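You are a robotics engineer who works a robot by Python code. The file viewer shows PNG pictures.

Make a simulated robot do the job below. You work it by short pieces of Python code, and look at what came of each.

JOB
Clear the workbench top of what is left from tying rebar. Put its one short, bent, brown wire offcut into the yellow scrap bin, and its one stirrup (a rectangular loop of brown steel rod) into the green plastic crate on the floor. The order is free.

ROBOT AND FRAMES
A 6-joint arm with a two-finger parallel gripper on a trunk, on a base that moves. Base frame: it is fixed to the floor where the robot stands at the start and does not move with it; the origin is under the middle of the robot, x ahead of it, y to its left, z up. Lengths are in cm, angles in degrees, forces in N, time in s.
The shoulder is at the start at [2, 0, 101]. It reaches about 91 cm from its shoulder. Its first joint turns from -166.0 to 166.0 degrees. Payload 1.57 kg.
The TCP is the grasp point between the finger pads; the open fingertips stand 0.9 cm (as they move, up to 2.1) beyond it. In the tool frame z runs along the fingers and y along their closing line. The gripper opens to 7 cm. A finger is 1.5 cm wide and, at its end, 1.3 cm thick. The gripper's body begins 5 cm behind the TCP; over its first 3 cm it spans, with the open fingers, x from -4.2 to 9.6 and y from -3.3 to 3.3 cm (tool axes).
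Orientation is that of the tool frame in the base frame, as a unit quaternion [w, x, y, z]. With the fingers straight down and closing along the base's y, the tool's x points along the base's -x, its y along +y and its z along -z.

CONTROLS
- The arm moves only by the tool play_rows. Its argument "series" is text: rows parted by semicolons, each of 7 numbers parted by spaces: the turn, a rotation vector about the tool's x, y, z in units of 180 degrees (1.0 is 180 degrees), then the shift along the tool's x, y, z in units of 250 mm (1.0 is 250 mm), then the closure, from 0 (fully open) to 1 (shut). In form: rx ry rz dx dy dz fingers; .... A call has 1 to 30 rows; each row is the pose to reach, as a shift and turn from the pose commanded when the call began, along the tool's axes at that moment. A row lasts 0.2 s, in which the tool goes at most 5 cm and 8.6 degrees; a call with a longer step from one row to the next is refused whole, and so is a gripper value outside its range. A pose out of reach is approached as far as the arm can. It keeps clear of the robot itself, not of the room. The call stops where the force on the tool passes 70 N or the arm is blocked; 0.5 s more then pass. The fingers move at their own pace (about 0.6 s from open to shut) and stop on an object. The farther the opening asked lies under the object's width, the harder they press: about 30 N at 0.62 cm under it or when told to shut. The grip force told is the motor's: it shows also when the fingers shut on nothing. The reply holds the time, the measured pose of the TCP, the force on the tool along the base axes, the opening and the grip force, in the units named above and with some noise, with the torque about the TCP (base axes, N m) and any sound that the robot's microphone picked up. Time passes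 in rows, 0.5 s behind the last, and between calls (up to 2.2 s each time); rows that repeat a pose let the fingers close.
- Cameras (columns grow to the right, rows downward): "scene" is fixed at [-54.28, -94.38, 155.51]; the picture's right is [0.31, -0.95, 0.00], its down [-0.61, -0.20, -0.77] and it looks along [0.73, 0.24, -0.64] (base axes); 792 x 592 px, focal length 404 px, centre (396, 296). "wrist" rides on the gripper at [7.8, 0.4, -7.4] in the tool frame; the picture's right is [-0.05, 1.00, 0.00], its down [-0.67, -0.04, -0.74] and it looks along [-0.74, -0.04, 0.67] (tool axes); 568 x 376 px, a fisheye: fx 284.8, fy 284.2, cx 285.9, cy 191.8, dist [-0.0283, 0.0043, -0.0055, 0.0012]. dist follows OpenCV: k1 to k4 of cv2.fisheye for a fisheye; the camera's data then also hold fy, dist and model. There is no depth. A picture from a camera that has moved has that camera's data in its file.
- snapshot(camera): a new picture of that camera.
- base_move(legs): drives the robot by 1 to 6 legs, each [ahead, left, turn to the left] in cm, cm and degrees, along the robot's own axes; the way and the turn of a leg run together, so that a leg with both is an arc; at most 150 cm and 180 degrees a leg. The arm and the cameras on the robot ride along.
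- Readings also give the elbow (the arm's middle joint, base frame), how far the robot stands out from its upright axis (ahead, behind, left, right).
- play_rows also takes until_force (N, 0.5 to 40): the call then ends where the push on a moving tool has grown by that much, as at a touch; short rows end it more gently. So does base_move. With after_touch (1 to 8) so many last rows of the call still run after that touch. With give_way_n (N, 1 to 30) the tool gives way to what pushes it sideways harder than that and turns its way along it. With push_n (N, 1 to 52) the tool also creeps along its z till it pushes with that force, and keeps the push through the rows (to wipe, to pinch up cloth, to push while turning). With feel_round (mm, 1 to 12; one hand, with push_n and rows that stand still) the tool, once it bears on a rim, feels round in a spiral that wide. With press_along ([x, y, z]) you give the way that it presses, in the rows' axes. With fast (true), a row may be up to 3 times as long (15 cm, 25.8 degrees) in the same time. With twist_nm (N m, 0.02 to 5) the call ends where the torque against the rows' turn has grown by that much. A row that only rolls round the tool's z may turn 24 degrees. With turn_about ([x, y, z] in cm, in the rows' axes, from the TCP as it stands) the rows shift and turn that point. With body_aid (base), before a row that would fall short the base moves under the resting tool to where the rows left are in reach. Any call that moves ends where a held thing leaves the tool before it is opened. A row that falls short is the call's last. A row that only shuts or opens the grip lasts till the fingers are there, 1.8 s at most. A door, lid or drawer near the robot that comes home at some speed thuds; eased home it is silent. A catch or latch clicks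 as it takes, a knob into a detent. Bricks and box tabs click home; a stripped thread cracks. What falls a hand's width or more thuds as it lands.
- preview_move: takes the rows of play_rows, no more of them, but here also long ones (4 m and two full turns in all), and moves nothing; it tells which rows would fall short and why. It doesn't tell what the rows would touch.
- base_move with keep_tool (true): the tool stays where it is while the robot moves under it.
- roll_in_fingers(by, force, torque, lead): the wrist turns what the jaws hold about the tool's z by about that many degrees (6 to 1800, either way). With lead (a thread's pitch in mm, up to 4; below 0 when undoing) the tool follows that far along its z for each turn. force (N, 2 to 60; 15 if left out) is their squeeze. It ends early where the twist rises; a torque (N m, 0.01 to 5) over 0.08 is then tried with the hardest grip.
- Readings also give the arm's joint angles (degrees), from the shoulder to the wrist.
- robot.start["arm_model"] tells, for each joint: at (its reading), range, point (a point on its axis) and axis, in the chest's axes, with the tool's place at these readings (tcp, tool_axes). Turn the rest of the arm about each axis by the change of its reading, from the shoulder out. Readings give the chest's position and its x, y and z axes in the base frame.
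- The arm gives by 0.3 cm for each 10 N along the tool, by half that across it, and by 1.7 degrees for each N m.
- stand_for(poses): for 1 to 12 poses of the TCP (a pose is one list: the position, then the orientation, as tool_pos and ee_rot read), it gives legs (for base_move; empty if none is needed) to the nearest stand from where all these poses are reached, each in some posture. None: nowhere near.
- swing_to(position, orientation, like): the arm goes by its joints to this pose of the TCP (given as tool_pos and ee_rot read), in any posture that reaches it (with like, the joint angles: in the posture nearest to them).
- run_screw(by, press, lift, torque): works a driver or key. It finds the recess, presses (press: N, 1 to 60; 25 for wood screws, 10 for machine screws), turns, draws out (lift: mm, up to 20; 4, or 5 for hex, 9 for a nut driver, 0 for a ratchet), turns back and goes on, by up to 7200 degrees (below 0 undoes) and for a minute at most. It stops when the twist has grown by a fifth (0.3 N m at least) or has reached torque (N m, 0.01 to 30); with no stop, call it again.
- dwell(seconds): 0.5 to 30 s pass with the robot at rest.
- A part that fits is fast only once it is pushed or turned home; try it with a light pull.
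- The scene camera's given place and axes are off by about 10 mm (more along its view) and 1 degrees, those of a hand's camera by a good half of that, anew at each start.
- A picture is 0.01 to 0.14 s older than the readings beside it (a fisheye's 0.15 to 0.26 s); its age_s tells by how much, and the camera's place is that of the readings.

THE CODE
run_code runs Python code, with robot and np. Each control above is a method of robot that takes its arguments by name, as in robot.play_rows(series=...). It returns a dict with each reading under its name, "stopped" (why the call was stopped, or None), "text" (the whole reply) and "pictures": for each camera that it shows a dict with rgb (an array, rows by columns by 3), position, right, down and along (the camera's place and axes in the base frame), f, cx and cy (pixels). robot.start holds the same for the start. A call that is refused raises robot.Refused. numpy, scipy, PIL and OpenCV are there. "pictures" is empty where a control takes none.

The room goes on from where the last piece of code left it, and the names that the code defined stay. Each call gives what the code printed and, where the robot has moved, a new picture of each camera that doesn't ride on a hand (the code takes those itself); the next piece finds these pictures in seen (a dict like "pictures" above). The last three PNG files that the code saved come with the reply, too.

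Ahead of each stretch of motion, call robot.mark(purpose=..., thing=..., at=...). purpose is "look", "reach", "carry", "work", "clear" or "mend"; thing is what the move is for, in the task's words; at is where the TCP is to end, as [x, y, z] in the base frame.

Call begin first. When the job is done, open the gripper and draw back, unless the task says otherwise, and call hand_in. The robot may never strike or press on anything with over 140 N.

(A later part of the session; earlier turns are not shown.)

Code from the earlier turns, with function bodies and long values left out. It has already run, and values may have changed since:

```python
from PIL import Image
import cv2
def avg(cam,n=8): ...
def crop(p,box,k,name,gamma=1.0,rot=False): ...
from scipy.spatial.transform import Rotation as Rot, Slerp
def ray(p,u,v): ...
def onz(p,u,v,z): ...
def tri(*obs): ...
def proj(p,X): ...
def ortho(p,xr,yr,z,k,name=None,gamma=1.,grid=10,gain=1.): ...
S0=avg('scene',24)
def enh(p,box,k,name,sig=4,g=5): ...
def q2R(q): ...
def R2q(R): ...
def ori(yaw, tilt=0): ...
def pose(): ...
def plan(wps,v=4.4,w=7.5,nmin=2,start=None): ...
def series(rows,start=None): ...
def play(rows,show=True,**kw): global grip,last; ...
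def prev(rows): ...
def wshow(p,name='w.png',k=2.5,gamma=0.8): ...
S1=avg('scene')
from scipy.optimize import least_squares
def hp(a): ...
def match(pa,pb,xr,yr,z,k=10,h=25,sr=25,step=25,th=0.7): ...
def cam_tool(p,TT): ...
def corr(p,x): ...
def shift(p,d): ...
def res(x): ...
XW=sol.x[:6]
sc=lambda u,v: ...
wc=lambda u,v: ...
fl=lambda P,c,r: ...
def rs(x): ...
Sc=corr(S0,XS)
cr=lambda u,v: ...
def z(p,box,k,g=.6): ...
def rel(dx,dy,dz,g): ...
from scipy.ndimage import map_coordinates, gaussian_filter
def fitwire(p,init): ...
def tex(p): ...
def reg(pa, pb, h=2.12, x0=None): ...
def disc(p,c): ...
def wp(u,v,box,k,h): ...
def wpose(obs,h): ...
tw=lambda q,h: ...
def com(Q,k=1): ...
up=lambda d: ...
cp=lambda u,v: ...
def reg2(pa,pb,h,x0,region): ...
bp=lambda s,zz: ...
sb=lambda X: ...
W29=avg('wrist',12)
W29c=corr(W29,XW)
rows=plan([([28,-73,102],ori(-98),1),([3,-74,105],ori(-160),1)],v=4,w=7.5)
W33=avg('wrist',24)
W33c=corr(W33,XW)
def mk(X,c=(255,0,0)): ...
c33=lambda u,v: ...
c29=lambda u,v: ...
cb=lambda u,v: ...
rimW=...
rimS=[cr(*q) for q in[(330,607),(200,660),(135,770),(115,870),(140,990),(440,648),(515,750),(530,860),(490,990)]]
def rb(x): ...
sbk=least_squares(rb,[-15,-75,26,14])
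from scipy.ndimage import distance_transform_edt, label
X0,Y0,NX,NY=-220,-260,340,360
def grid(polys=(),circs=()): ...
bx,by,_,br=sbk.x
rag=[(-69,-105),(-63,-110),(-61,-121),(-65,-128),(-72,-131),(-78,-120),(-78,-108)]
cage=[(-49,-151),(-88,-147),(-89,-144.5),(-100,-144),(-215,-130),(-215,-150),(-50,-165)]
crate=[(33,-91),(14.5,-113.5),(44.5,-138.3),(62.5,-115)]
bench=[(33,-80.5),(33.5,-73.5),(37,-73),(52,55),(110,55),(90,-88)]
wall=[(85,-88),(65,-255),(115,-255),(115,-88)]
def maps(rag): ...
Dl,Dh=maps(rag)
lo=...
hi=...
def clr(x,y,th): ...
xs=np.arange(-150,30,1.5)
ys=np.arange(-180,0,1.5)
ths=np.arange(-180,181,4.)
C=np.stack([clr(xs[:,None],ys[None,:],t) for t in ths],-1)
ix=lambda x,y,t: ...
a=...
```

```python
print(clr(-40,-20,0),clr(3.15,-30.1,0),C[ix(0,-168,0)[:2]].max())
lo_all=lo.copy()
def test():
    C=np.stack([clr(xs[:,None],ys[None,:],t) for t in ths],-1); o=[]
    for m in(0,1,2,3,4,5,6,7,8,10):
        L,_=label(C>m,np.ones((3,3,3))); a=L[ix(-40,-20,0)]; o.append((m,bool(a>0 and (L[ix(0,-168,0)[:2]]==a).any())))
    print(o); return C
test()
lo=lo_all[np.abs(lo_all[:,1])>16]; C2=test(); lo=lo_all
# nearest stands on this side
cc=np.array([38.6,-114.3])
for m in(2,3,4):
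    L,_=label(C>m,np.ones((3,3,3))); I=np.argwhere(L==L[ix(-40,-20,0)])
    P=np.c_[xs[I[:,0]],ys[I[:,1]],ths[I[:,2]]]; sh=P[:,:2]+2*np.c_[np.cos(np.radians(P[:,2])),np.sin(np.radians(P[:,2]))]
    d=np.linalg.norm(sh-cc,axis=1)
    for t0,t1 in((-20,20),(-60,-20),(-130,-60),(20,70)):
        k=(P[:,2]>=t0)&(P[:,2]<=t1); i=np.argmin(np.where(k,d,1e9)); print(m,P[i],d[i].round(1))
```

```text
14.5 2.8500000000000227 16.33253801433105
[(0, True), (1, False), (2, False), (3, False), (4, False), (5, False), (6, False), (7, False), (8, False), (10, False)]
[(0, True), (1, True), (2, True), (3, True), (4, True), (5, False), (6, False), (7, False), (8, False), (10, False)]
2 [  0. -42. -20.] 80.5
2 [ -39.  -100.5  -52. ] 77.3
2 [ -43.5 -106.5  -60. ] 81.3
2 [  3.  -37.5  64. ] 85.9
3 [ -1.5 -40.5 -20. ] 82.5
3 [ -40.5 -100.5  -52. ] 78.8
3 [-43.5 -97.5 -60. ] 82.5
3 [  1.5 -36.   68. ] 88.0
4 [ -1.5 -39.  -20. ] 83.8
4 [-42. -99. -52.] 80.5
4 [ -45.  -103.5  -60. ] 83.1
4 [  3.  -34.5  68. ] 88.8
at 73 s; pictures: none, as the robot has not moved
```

```python
robot.mark(purpose='carry',thing='stirrup',at=[-54,-72,105])
r=robot.base_move(legs=[[-57,2,0]]); last=r; print(r['text'])
W34=avg('wrist',16); wshow(W34,gamma=.7); W34c=corr(W34,XW)
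Image.fromarray(np.hstack([ortho(p,(-125,-45),(-165,-85),0,9,gain=1.7,grid=10) for p in(W33c,W34c)])).save('b.png')
```

```text
clock: 75.9
tool_pos: [-53.56, -72.04, 104.85]
ee_rot: [-0.002, 0.985, 0.173, 0.001]
wrist_force: [0.4, 0.0, -1.3]
moment: [0.01, 0.0, -0.01]
gripper_width: 0.5
gripper_force: 28.0
joint angles: [92.6, 9.6, 0.0, 105.7, 0.1, 64.8, 67.5]
elbow: [-52.4, -38.24, 136.31]
robot x, y, heading: [-54.02, -28.32, 0.0]
stands out: [37.0, 37.0, 31.8, 48.1]
chest position: [-53.64, -28.45, 100.88]
chest axes: [[1.0, 0.0031, -0.0001], [-0.0031, 1.0, 0.0007], [0.0001, -0.0007, 1.0]]
at 76 s; pictures: scene, w.png, b.png
```

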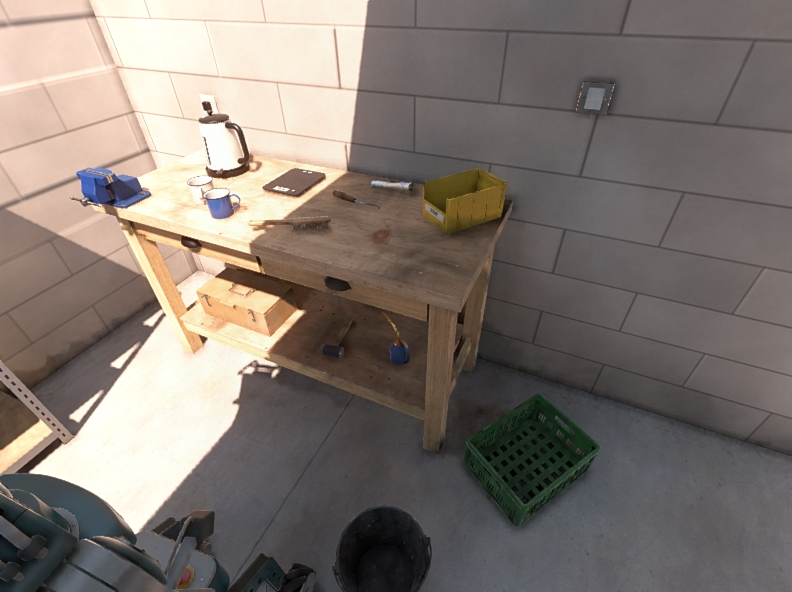

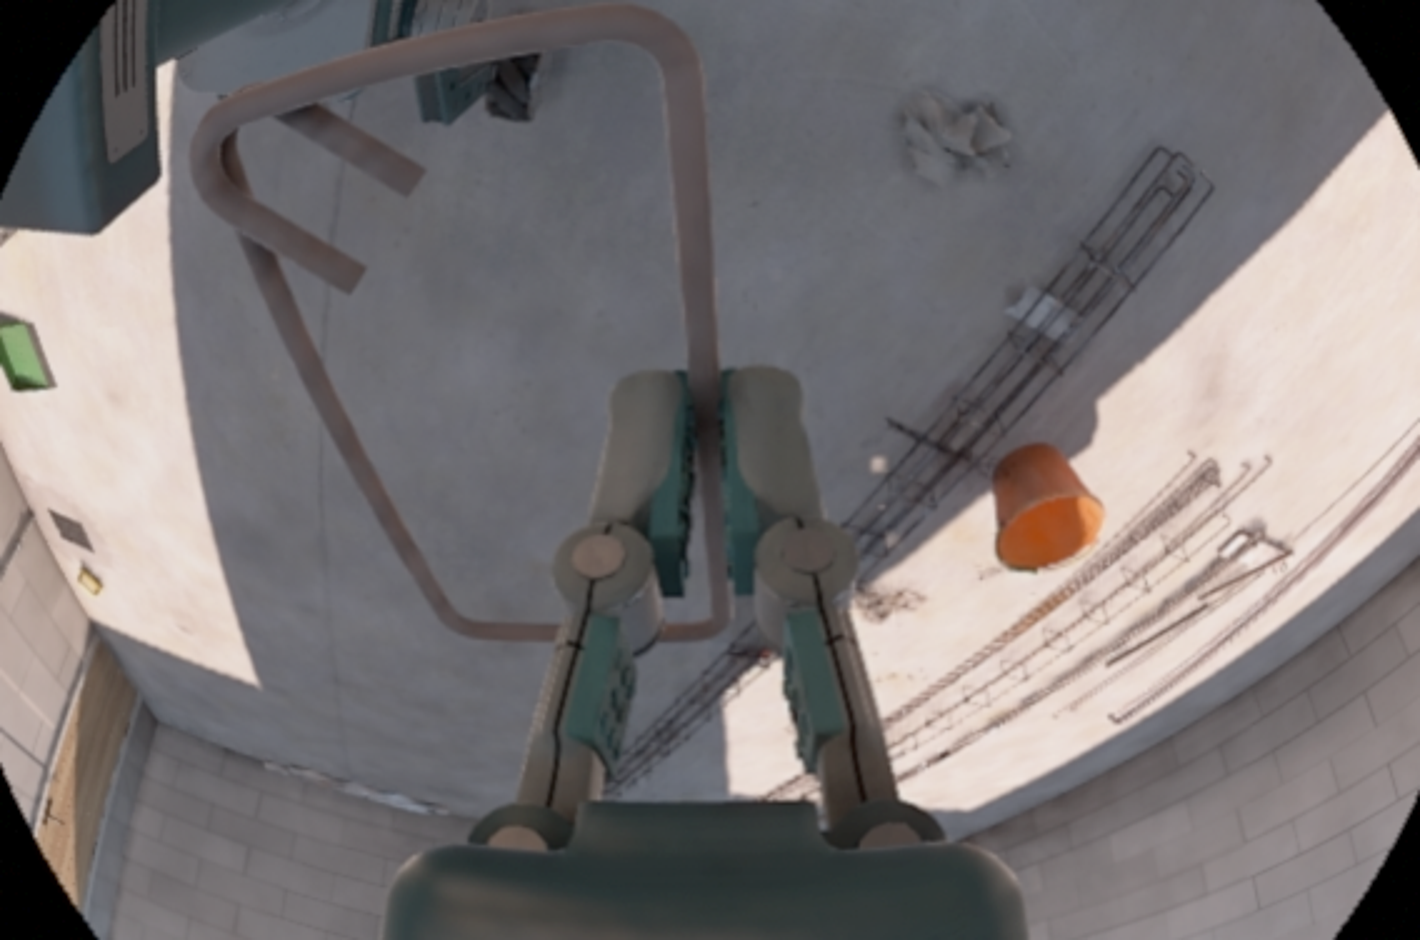

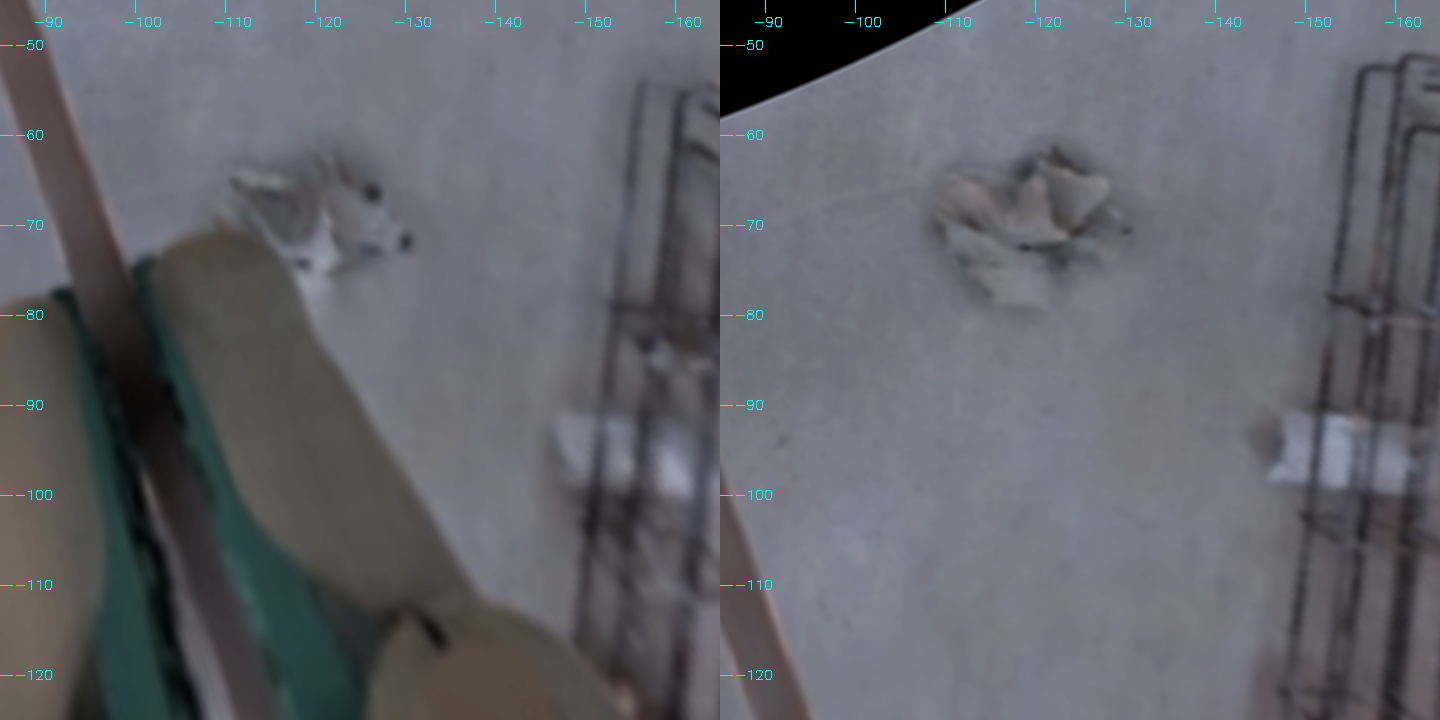

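```python
rag=[(-69,-108),(-64,-110),(-61,-122),(-65,-128),(-71,-131),(-79.5,-121),(-78,-113)]
cage=[(-49,-154),(-77,-151.5),(-90,-150),(-90.5,-146.5),(-99,-145.5),(-101,-148.5),(-215,-136),(-215,-152),(-50,-168)]
Dl,Dh=maps(rag)
P=np.array([(-54,-28.3),(-69,-41),(-69,-108),(-60,-119.6),(-13,-121)])
lo=lo_all[np.abs(lo_all[:,1])>16]
for a,b in zip(P[:-1],P[1:]):
    t=np.linspace(0,1,60)[:,None]; q=a+t*(b-a); c=clr(q[:,0],q[:,1],0); print(b,c.min().round(1),q[c.argmin()])
lo=lo_all; print('end',clr(-13,-121,0))
robot.mark(purpose='carry',thing='stirrup',at=[-60,-163,105])
r=robot.base_move(legs=[[-15,-12.7,0],[0,-66.5,0],[9,-11.5,0]]); last=r; print(r['text'])
W35=avg('wrist',8); wshow(W35,gamma=.7)
```

```text
[-69. -41.] 6.0 [-58.831 -32.39 ]
[ -69. -108.] 7.5 [-69.    -94.373]
[ -60.  -119.6] 0.3 [ -60.  -119.6]
[ -13. -121.] 0.3 [ -60.  -119.6]
end 1.4142135623730951
clock: 81.9
tool_pos: [-59.33, -161.8, 105.1]
ee_rot: [0.0, 0.985, 0.175, 0.001]
wrist_force: [0.5, 1.2, -0.4]
moment: [-0.05, -0.01, -0.03]
gripper_width: 0.5
gripper_force: 28.1
joint angles: [92.7, 9.0, 0.0, 106.2, 0.1, 64.7, 67.5]
elbow: [-57.85, -127.76, 136.18]
robot x, y, heading: [-59.29, -118.46, 0.1]
stands out: [35.6, 35.5, 31.9, 47.8]
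chest position: [-59.55, -118.33, 100.82]
chest axes: [[1.0, 0.0046, 0.0], [-0.0046, 1.0, 0.0008], [0.0, -0.0008, 1.0]]
at 82 s; pictures: scene, w.png
```

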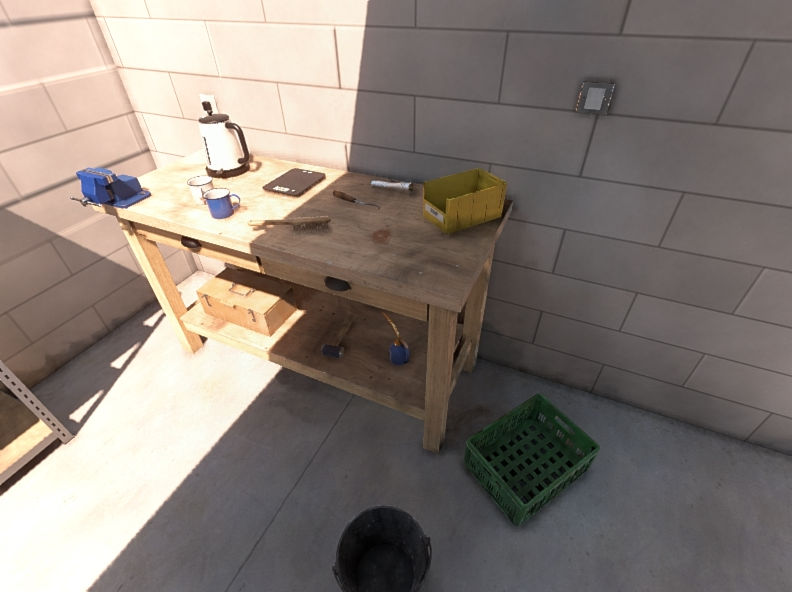

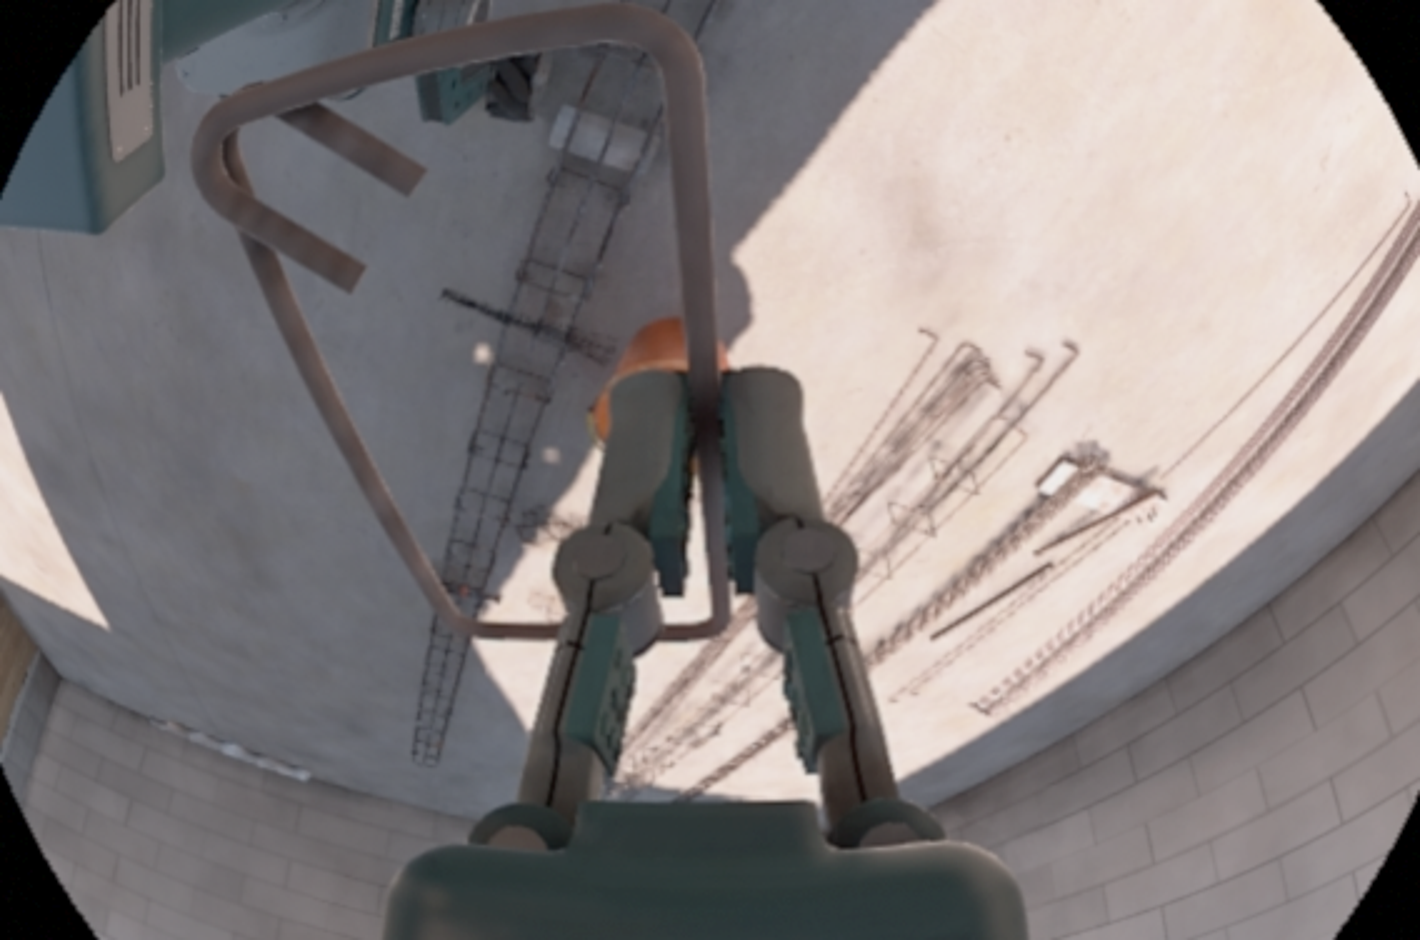

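```python
a=np.array([-59.4,-118.4]); b=np.array([-17.5,-122])
t=np.linspace(0,1,60)[:,None]; q=a+t*(b-a)
lo=lo_all[np.abs(lo_all[:,1])>16]; print(clr(q[::5,0],q[::5,1],0).round(1)); lo=lo_all; print(clr(*b,0))
robot.mark(purpose='carry',thing='stirrup',at=[-17.5,-165.4,105])
r=robot.base_move(legs=[[41.9,-3.5,0]]); last=r; print(r['text'])
W36=avg('wrist',4); wshow(W36,k=1.5,gamma=.7)
S5=avg('scene',4); crop(S5,(310,370,720,592),3.4,'b.png',.7)
```

```text
[1.7 2.4 5.3 5.6 5.5 5.6 5.8 5.7 5.7 5.9 5.6 5.7]
4.031128874149275
clock: 84.5
tool_pos: [-17.49, -165.23, 104.99]
ee_rot: [-0.002, 0.985, 0.174, 0.002]
wrist_force: [-0.1, -0.9, -0.8]
moment: [-0.04, 0.02, -0.01]
gripper_width: 0.5
gripper_force: 28.3
joint angles: [92.6, 9.5, 0.0, 105.8, 0.1, 64.9, 67.5]
elbow: [-16.07, -131.48, 136.02]
robot x, y, heading: [-17.82, -121.11, 0.2]
stands out: [36.7, 36.7, 31.7, 48.1]
chest position: [-17.77, -121.68, 100.96]
chest axes: [[1.0, 0.0046, 0.0], [-0.0046, 1.0, 0.0009], [0.0, -0.0009, 1.0]]
at 84 s; pictures: scene, w.png, b.png
```

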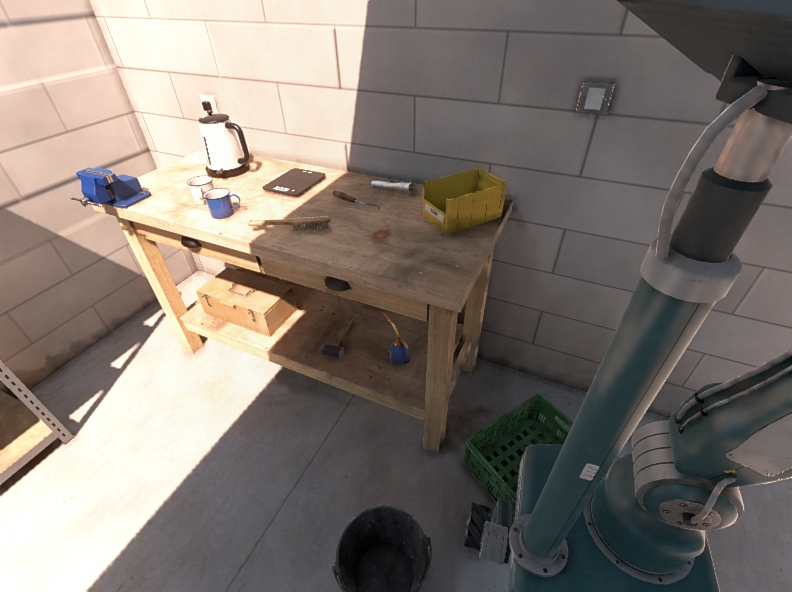

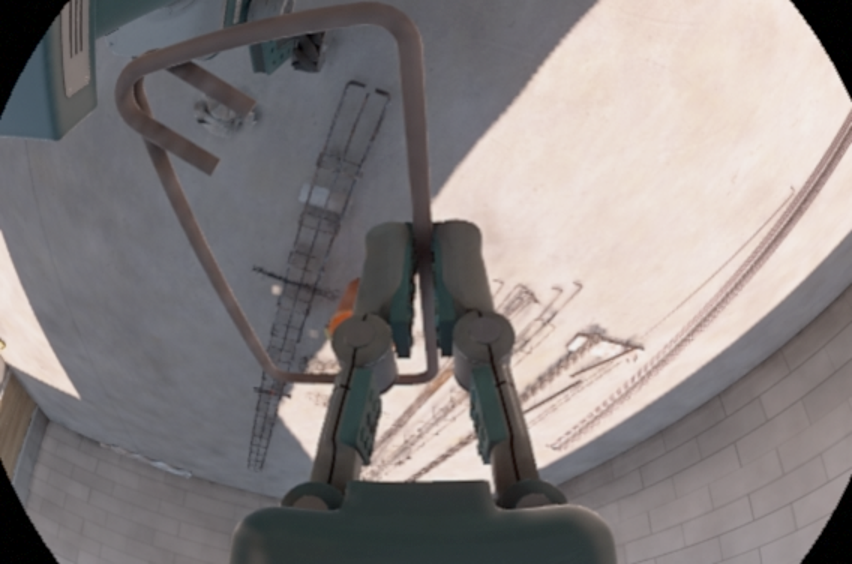

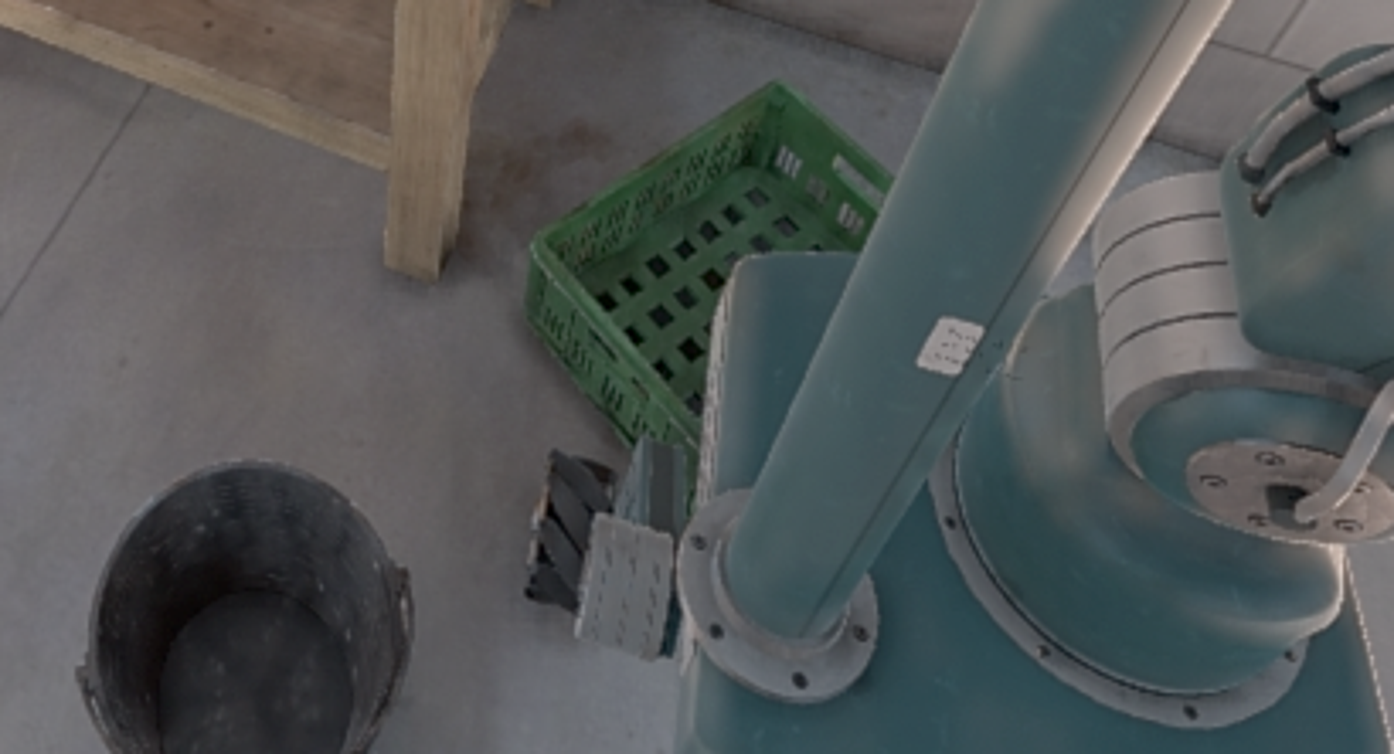

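```python
def orit(yaw,tilt,az=9): return Rot.from_rotvec(np.radians(tilt)*np.array([np.sin(np.radians(az)),-np.cos(np.radians(az)),0]))*ori(yaw)
cs=np.array([-.5,-3.5,1.8])
for tilt in(12,18,24):
    Rr=orit(-39,tilt); off=Rr.apply(cs)
    for zz in(35,34,33,32,31,30):
        P_=[35.5-off[0],-114.3-off[1],zz]
        rows=[([18,-150,85],ori(-105),1),([34,-120,55],orit(-55,8),1),(P_,Rr,1)]
        tx=robot.preview_move(series=series(rows))['text']; print(tilt,np.round(P_,1),tx[:200])
        if 'every row' not in tx: break
```

```text
12 [  36.9 -111.3   35. ] every row is in reach
12 [  36.9 -111.3   34. ] every row is in reach
12 [  36.9 -111.3   33. ] every row is in reach
12 [  36.9 -111.3   32. ] every row is in reach
12 [  36.9 -111.3   31. ] would fall short: row 3 (row 3: joint 2 at its end (1 is at the shoulder); short by 0.4 cm and 0.0 degrees; no clear posture reaches the last pose from here; it does with the base 10.0 cm ahead and 0.
18 [  36.7 -111.4   35. ] would fall short: row 3 (row 3: the arm can't take that pose from this posture; short by 15.1 cm and 14.0 degrees; another posture of the arm reaches the last pose; with body_aid the robot looks for a
24 [  36.4 -111.4   35. ] would fall short: row 3 (row 3: the arm can't take that pose from this posture; short by 18.3 cm and 21.0 degrees; another posture of the arm reaches the last pose; with body_aid the robot looks for a
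at 84 s; pictures: scene
```

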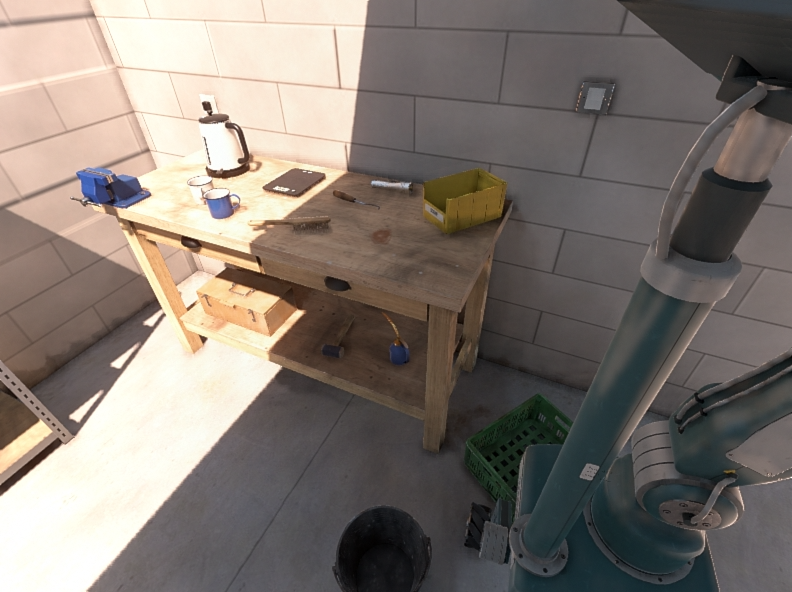

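```python
Pr=[35.6,-111.4,31.3]; Rr=orit(-39,10,11)
rows=plan([([17,-151,86],ori(-108),1),([34.5,-118,54],orit(-52,3,6),1),(Pr,Rr,1)],v=4.55,w=7.5)
tx=robot.preview_move(series=series(rows))['text'] if len(rows)<=30 else 'too long'; print(len(rows),tx)
if 'every row' in tx:
    robot.mark(purpose='carry',thing='stirrup',at=Pr)
    r=play(rows)
    W37=avg('wrist',4); wshow(W37,gamma=.7)
```

```text
28 every row is in reach
clock: 91.2
tool_pos: [35.43, -111.5, 31.25]
ee_rot: [0.073, 0.331, 0.94, 0.043]
wrist_force: [-0.3, -0.3, -0.3]
moment: [0.01, -0.01, -0.02]
gripper_width: 0.5
gripper_force: 28.2
joint angles: [-10.8, 116.6, 0.0, 39.2, 0.0, 14.3, 50.0]
elbow: [14.3, -115.84, 81.62]
joints allow a turn about the tool's z of: [120.0, -220.0]
robot x, y, heading: [-17.81, -121.12, 0.2]
stands out: [56.4, 36.4, 31.7, 31.7]
chest position: [-17.63, -121.51, 100.99]
chest axes: [[1.0, 0.0045, -0.0016], [-0.0045, 1.0, -0.0011], [0.0016, 0.0011, 1.0]]
at 91 s; pictures: scene, w.png
```

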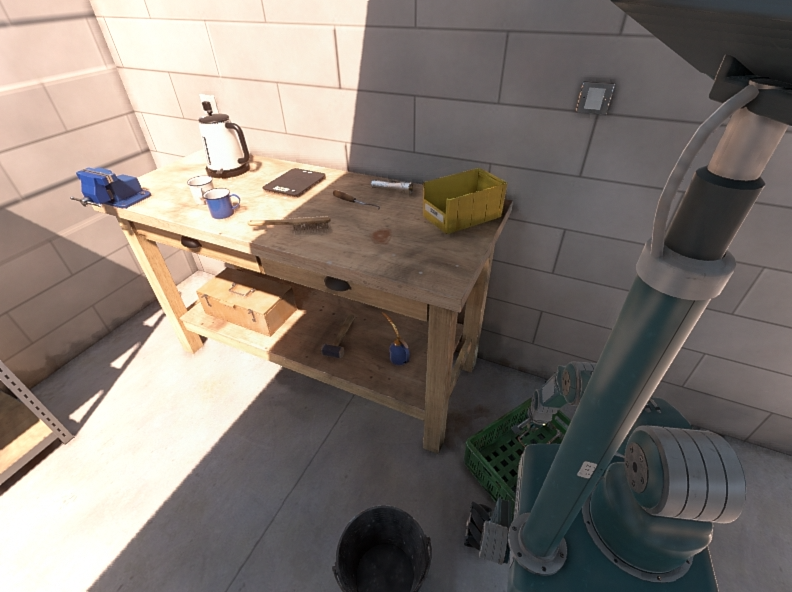

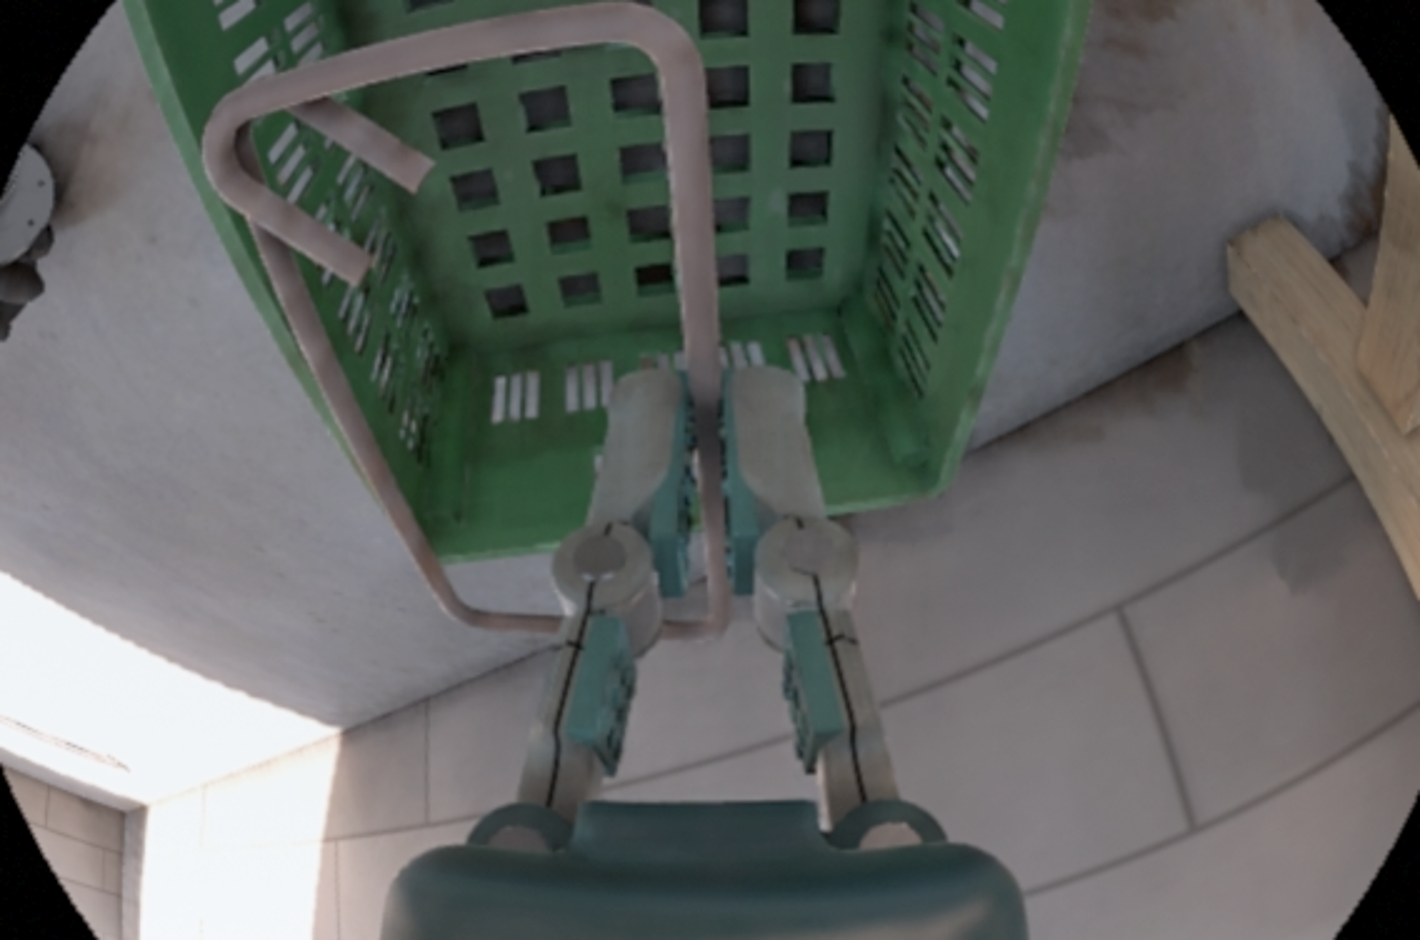

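```python
W37c=corr(W37,XW); p0,R0=pose()
print([onz(W37c,*wc(*q),16.5) for q in[(940,495),(430,562),(1092,0),(125,0)]], 'stirrup',p0+R0.apply(cs))
robot.mark(purpose='clear',thing='stirrup',at=[25,-113,60])
r=play([rel(0,0,0,.45)])
rows=plan([([33,-112,44],orit(-35,2,10),.8),([25,-113,60],orit(-25,-14,10),1)],v=3.8)
prev(rows); r=play(rows)
W38=avg('wrist',8); wshow(W38,gamma=.7)
S6=avg('scene',8)
Image.fromarray(np.vstack([z(p,(150,100,530,320),3,.8) for p in(S1,S6)])).save('b.png')
```

```text
[array([  63.539, -115.666,   16.5  ]), array([  44.944, -138.394,   16.5  ]), array([ 41.867, -97.606,  16.5  ]), array([  19.331, -118.25 ,   16.5  ])] stirrup [  33.958 -114.476   29.078]
clock: 92.0
tool_pos: [35.48, -111.47, 31.28]
ee_rot: [0.073, 0.331, 0.94, 0.043]
wrist_force: [0.6, -1.2, -0.2]
mean force: [-0.16, -0.23, -0.18]
moment: [-0.01, -0.01, 0.01]
gripper_width: 3.88
gripper_force: 0.1
joint angles: [-10.9, 116.6, 0.0, 39.1, -0.2, 14.5, 50.3]
elbow: [14.12, -115.98, 81.6]
joints allow a turn about the tool's z of: [120.0, -220.0]
robot x, y, heading: [-17.81, -121.12, 0.2]
stands out: [56.5, 36.4, 31.7, 31.7]
chest position: [-17.63, -121.51, 100.99]
chest axes: [[1.0, 0.0045, -0.0016], [-0.0045, 1.0, -0.0011], [0.0016, 0.0011, 1.0]]
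heard: thud
10 every row is in reach
clock: 94.4
tool_pos: [24.84, -113.01, 59.82]
ee_rot: [-0.11, 0.218, 0.969, -0.045]
wrist_force: [0.1, 0.1, 0.1]
moment: [-0.01, 0.01, -0.02]
gripper_width: 0.0
gripper_force: 24.9
joint angles: [-11.4, 65.1, 0.0, 102.4, 1.3, 26.0, 35.7]
elbow: [17.87, -114.56, 112.84]
joints allow a turn about the tool's z of: [130.0, -210.0]
robot x, y, heading: [-17.81, -121.12, 0.2]
stands out: [52.4, 36.4, 31.7, 31.7]
chest position: [-17.63, -121.51, 100.99]
chest axes: [[1.0, 0.0045, -0.0015], [-0.0045, 1.0, -0.0011], [0.0015, 0.0011, 1.0]]
at 94 s; pictures: scene, w.png, b.png
```

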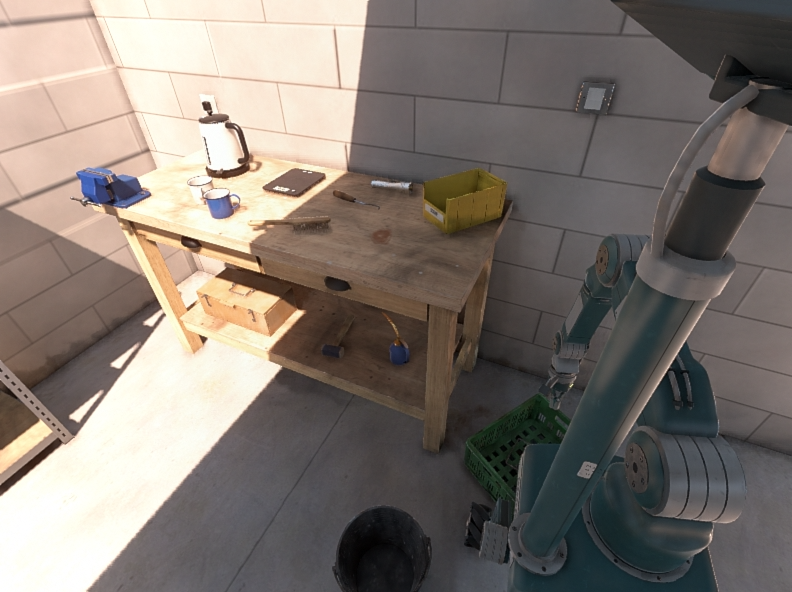

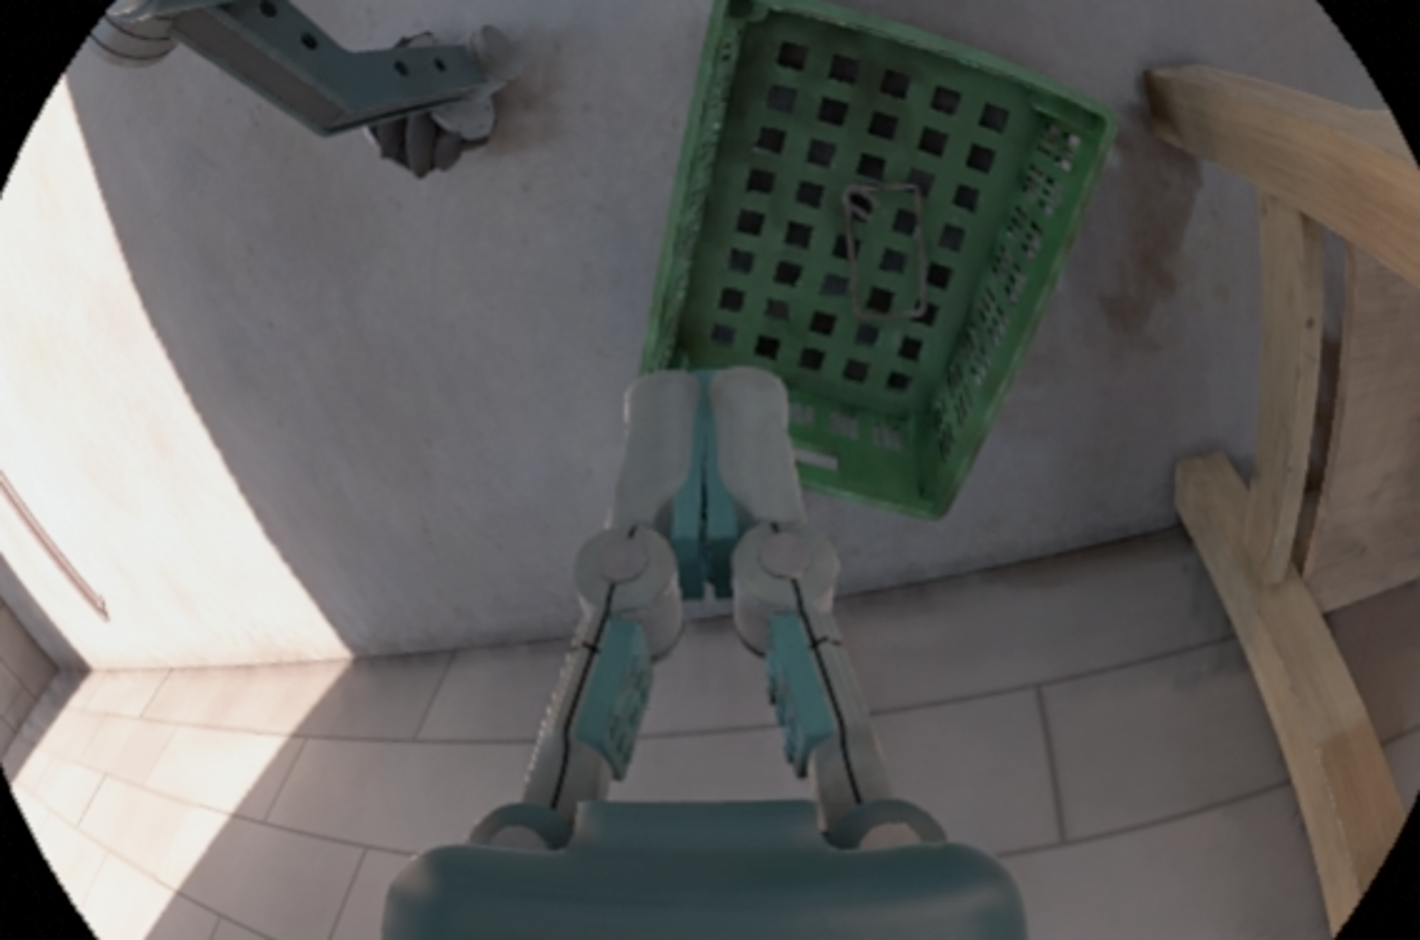

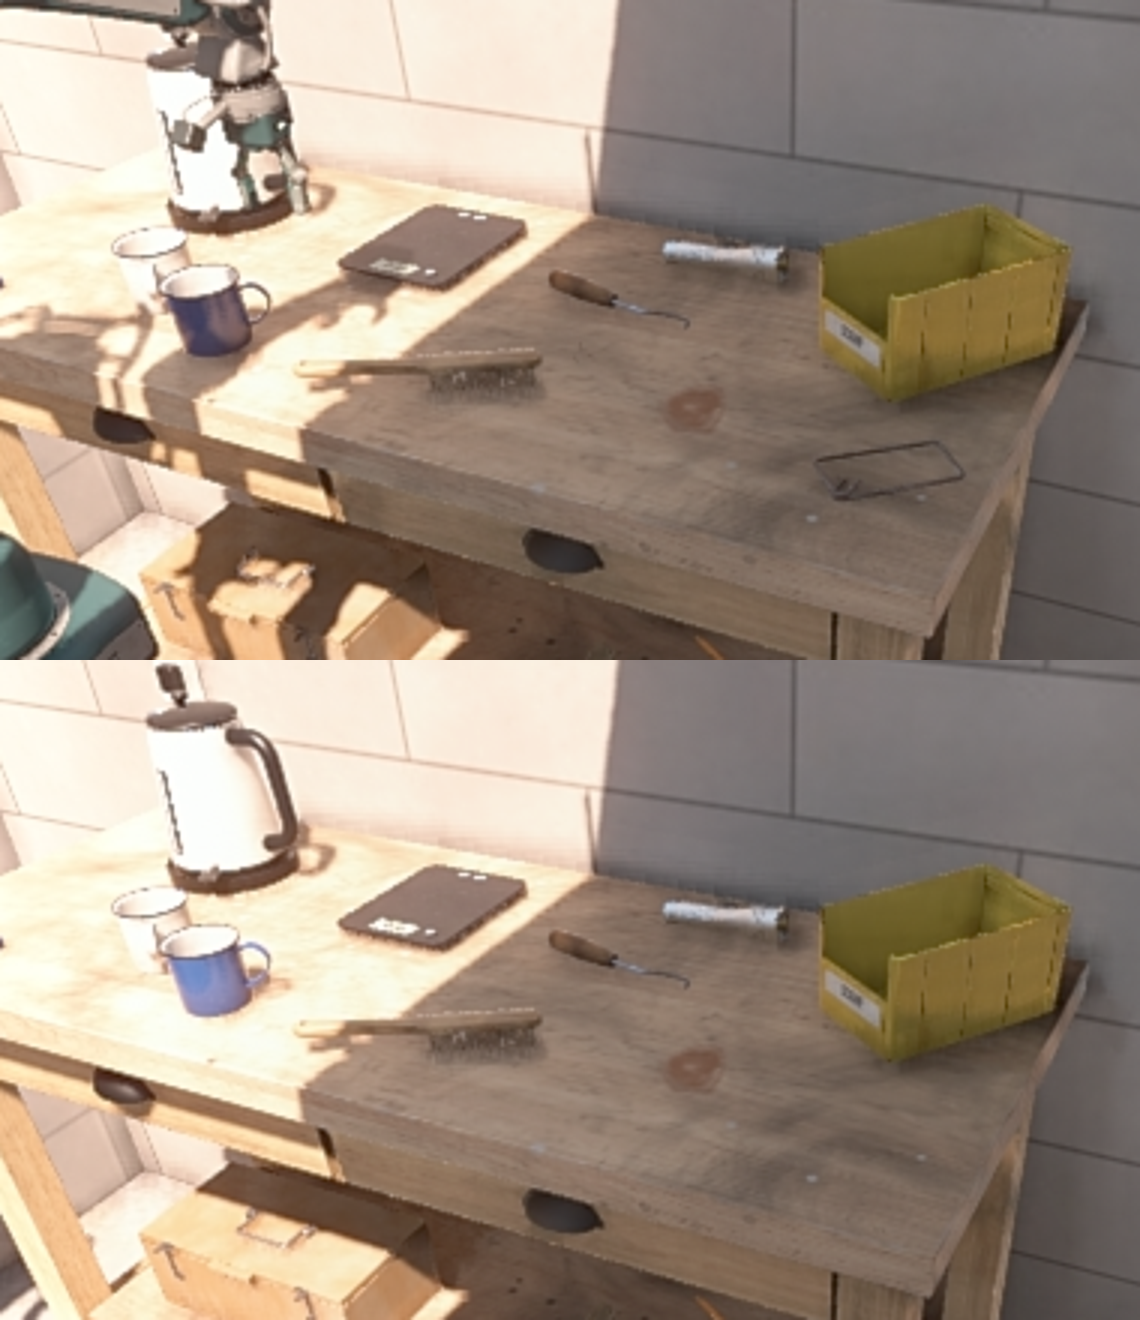

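```python
robot.mark(purpose='clear',thing='stirrup',at=[24,-114,70])
rows=[(p,R_,0.0) for p,R_,g in plan([([24,-114,70],orit(-25,-14,10),0)],v=3.5)]
r=play(rows)
W39=avg('wrist',4); wshow(W39,k=2,gamma=.7)
```

```text
clock: 95.8
tool_pos: [24.14, -114.0, 69.95]
ee_rot: [-0.114, 0.215, 0.969, -0.048]
wrist_force: [-0.3, 0.4, 0.8]
moment: [-0.02, -0.01, 0.0]
gripper_width: 6.99
gripper_force: 0.1
joint angles: [-10.4, 49.8, 0.0, 111.5, 0.2, 32.8, 35.5]
elbow: [13.91, -116.0, 121.27]
joints allow a turn about the tool's z of: [130.0, -200.0]
robot x, y, heading: [-17.81, -121.12, 0.2]
stands out: [51.9, 36.4, 31.7, 31.7]
chest position: [-17.64, -121.51, 100.99]
chest axes: [[1.0, 0.0045, -0.0014], [-0.0045, 1.0, -0.0011], [0.0014, 0.0011, 1.0]]
at 96 s; pictures: scene, w.png
```

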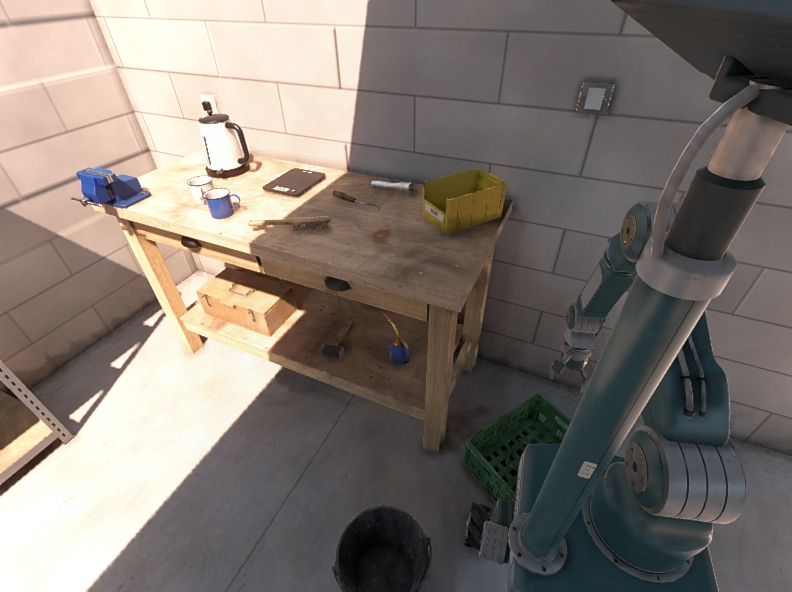

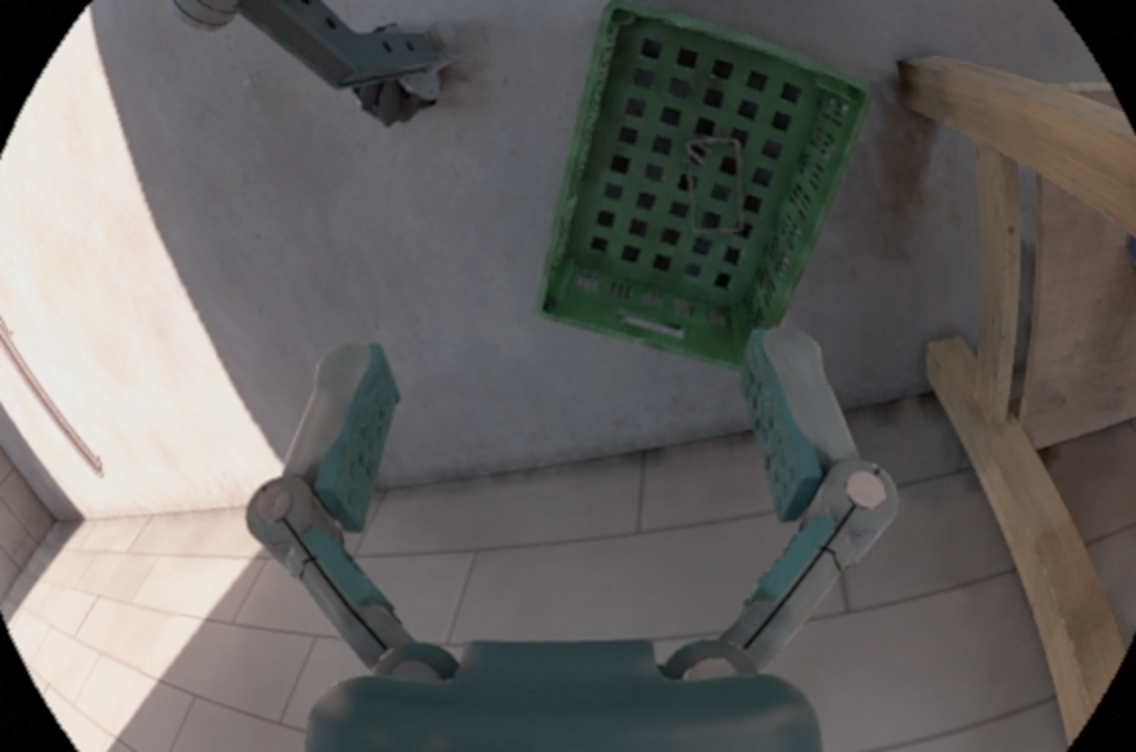

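Request:
hand_in()

```text
Handed in.
```

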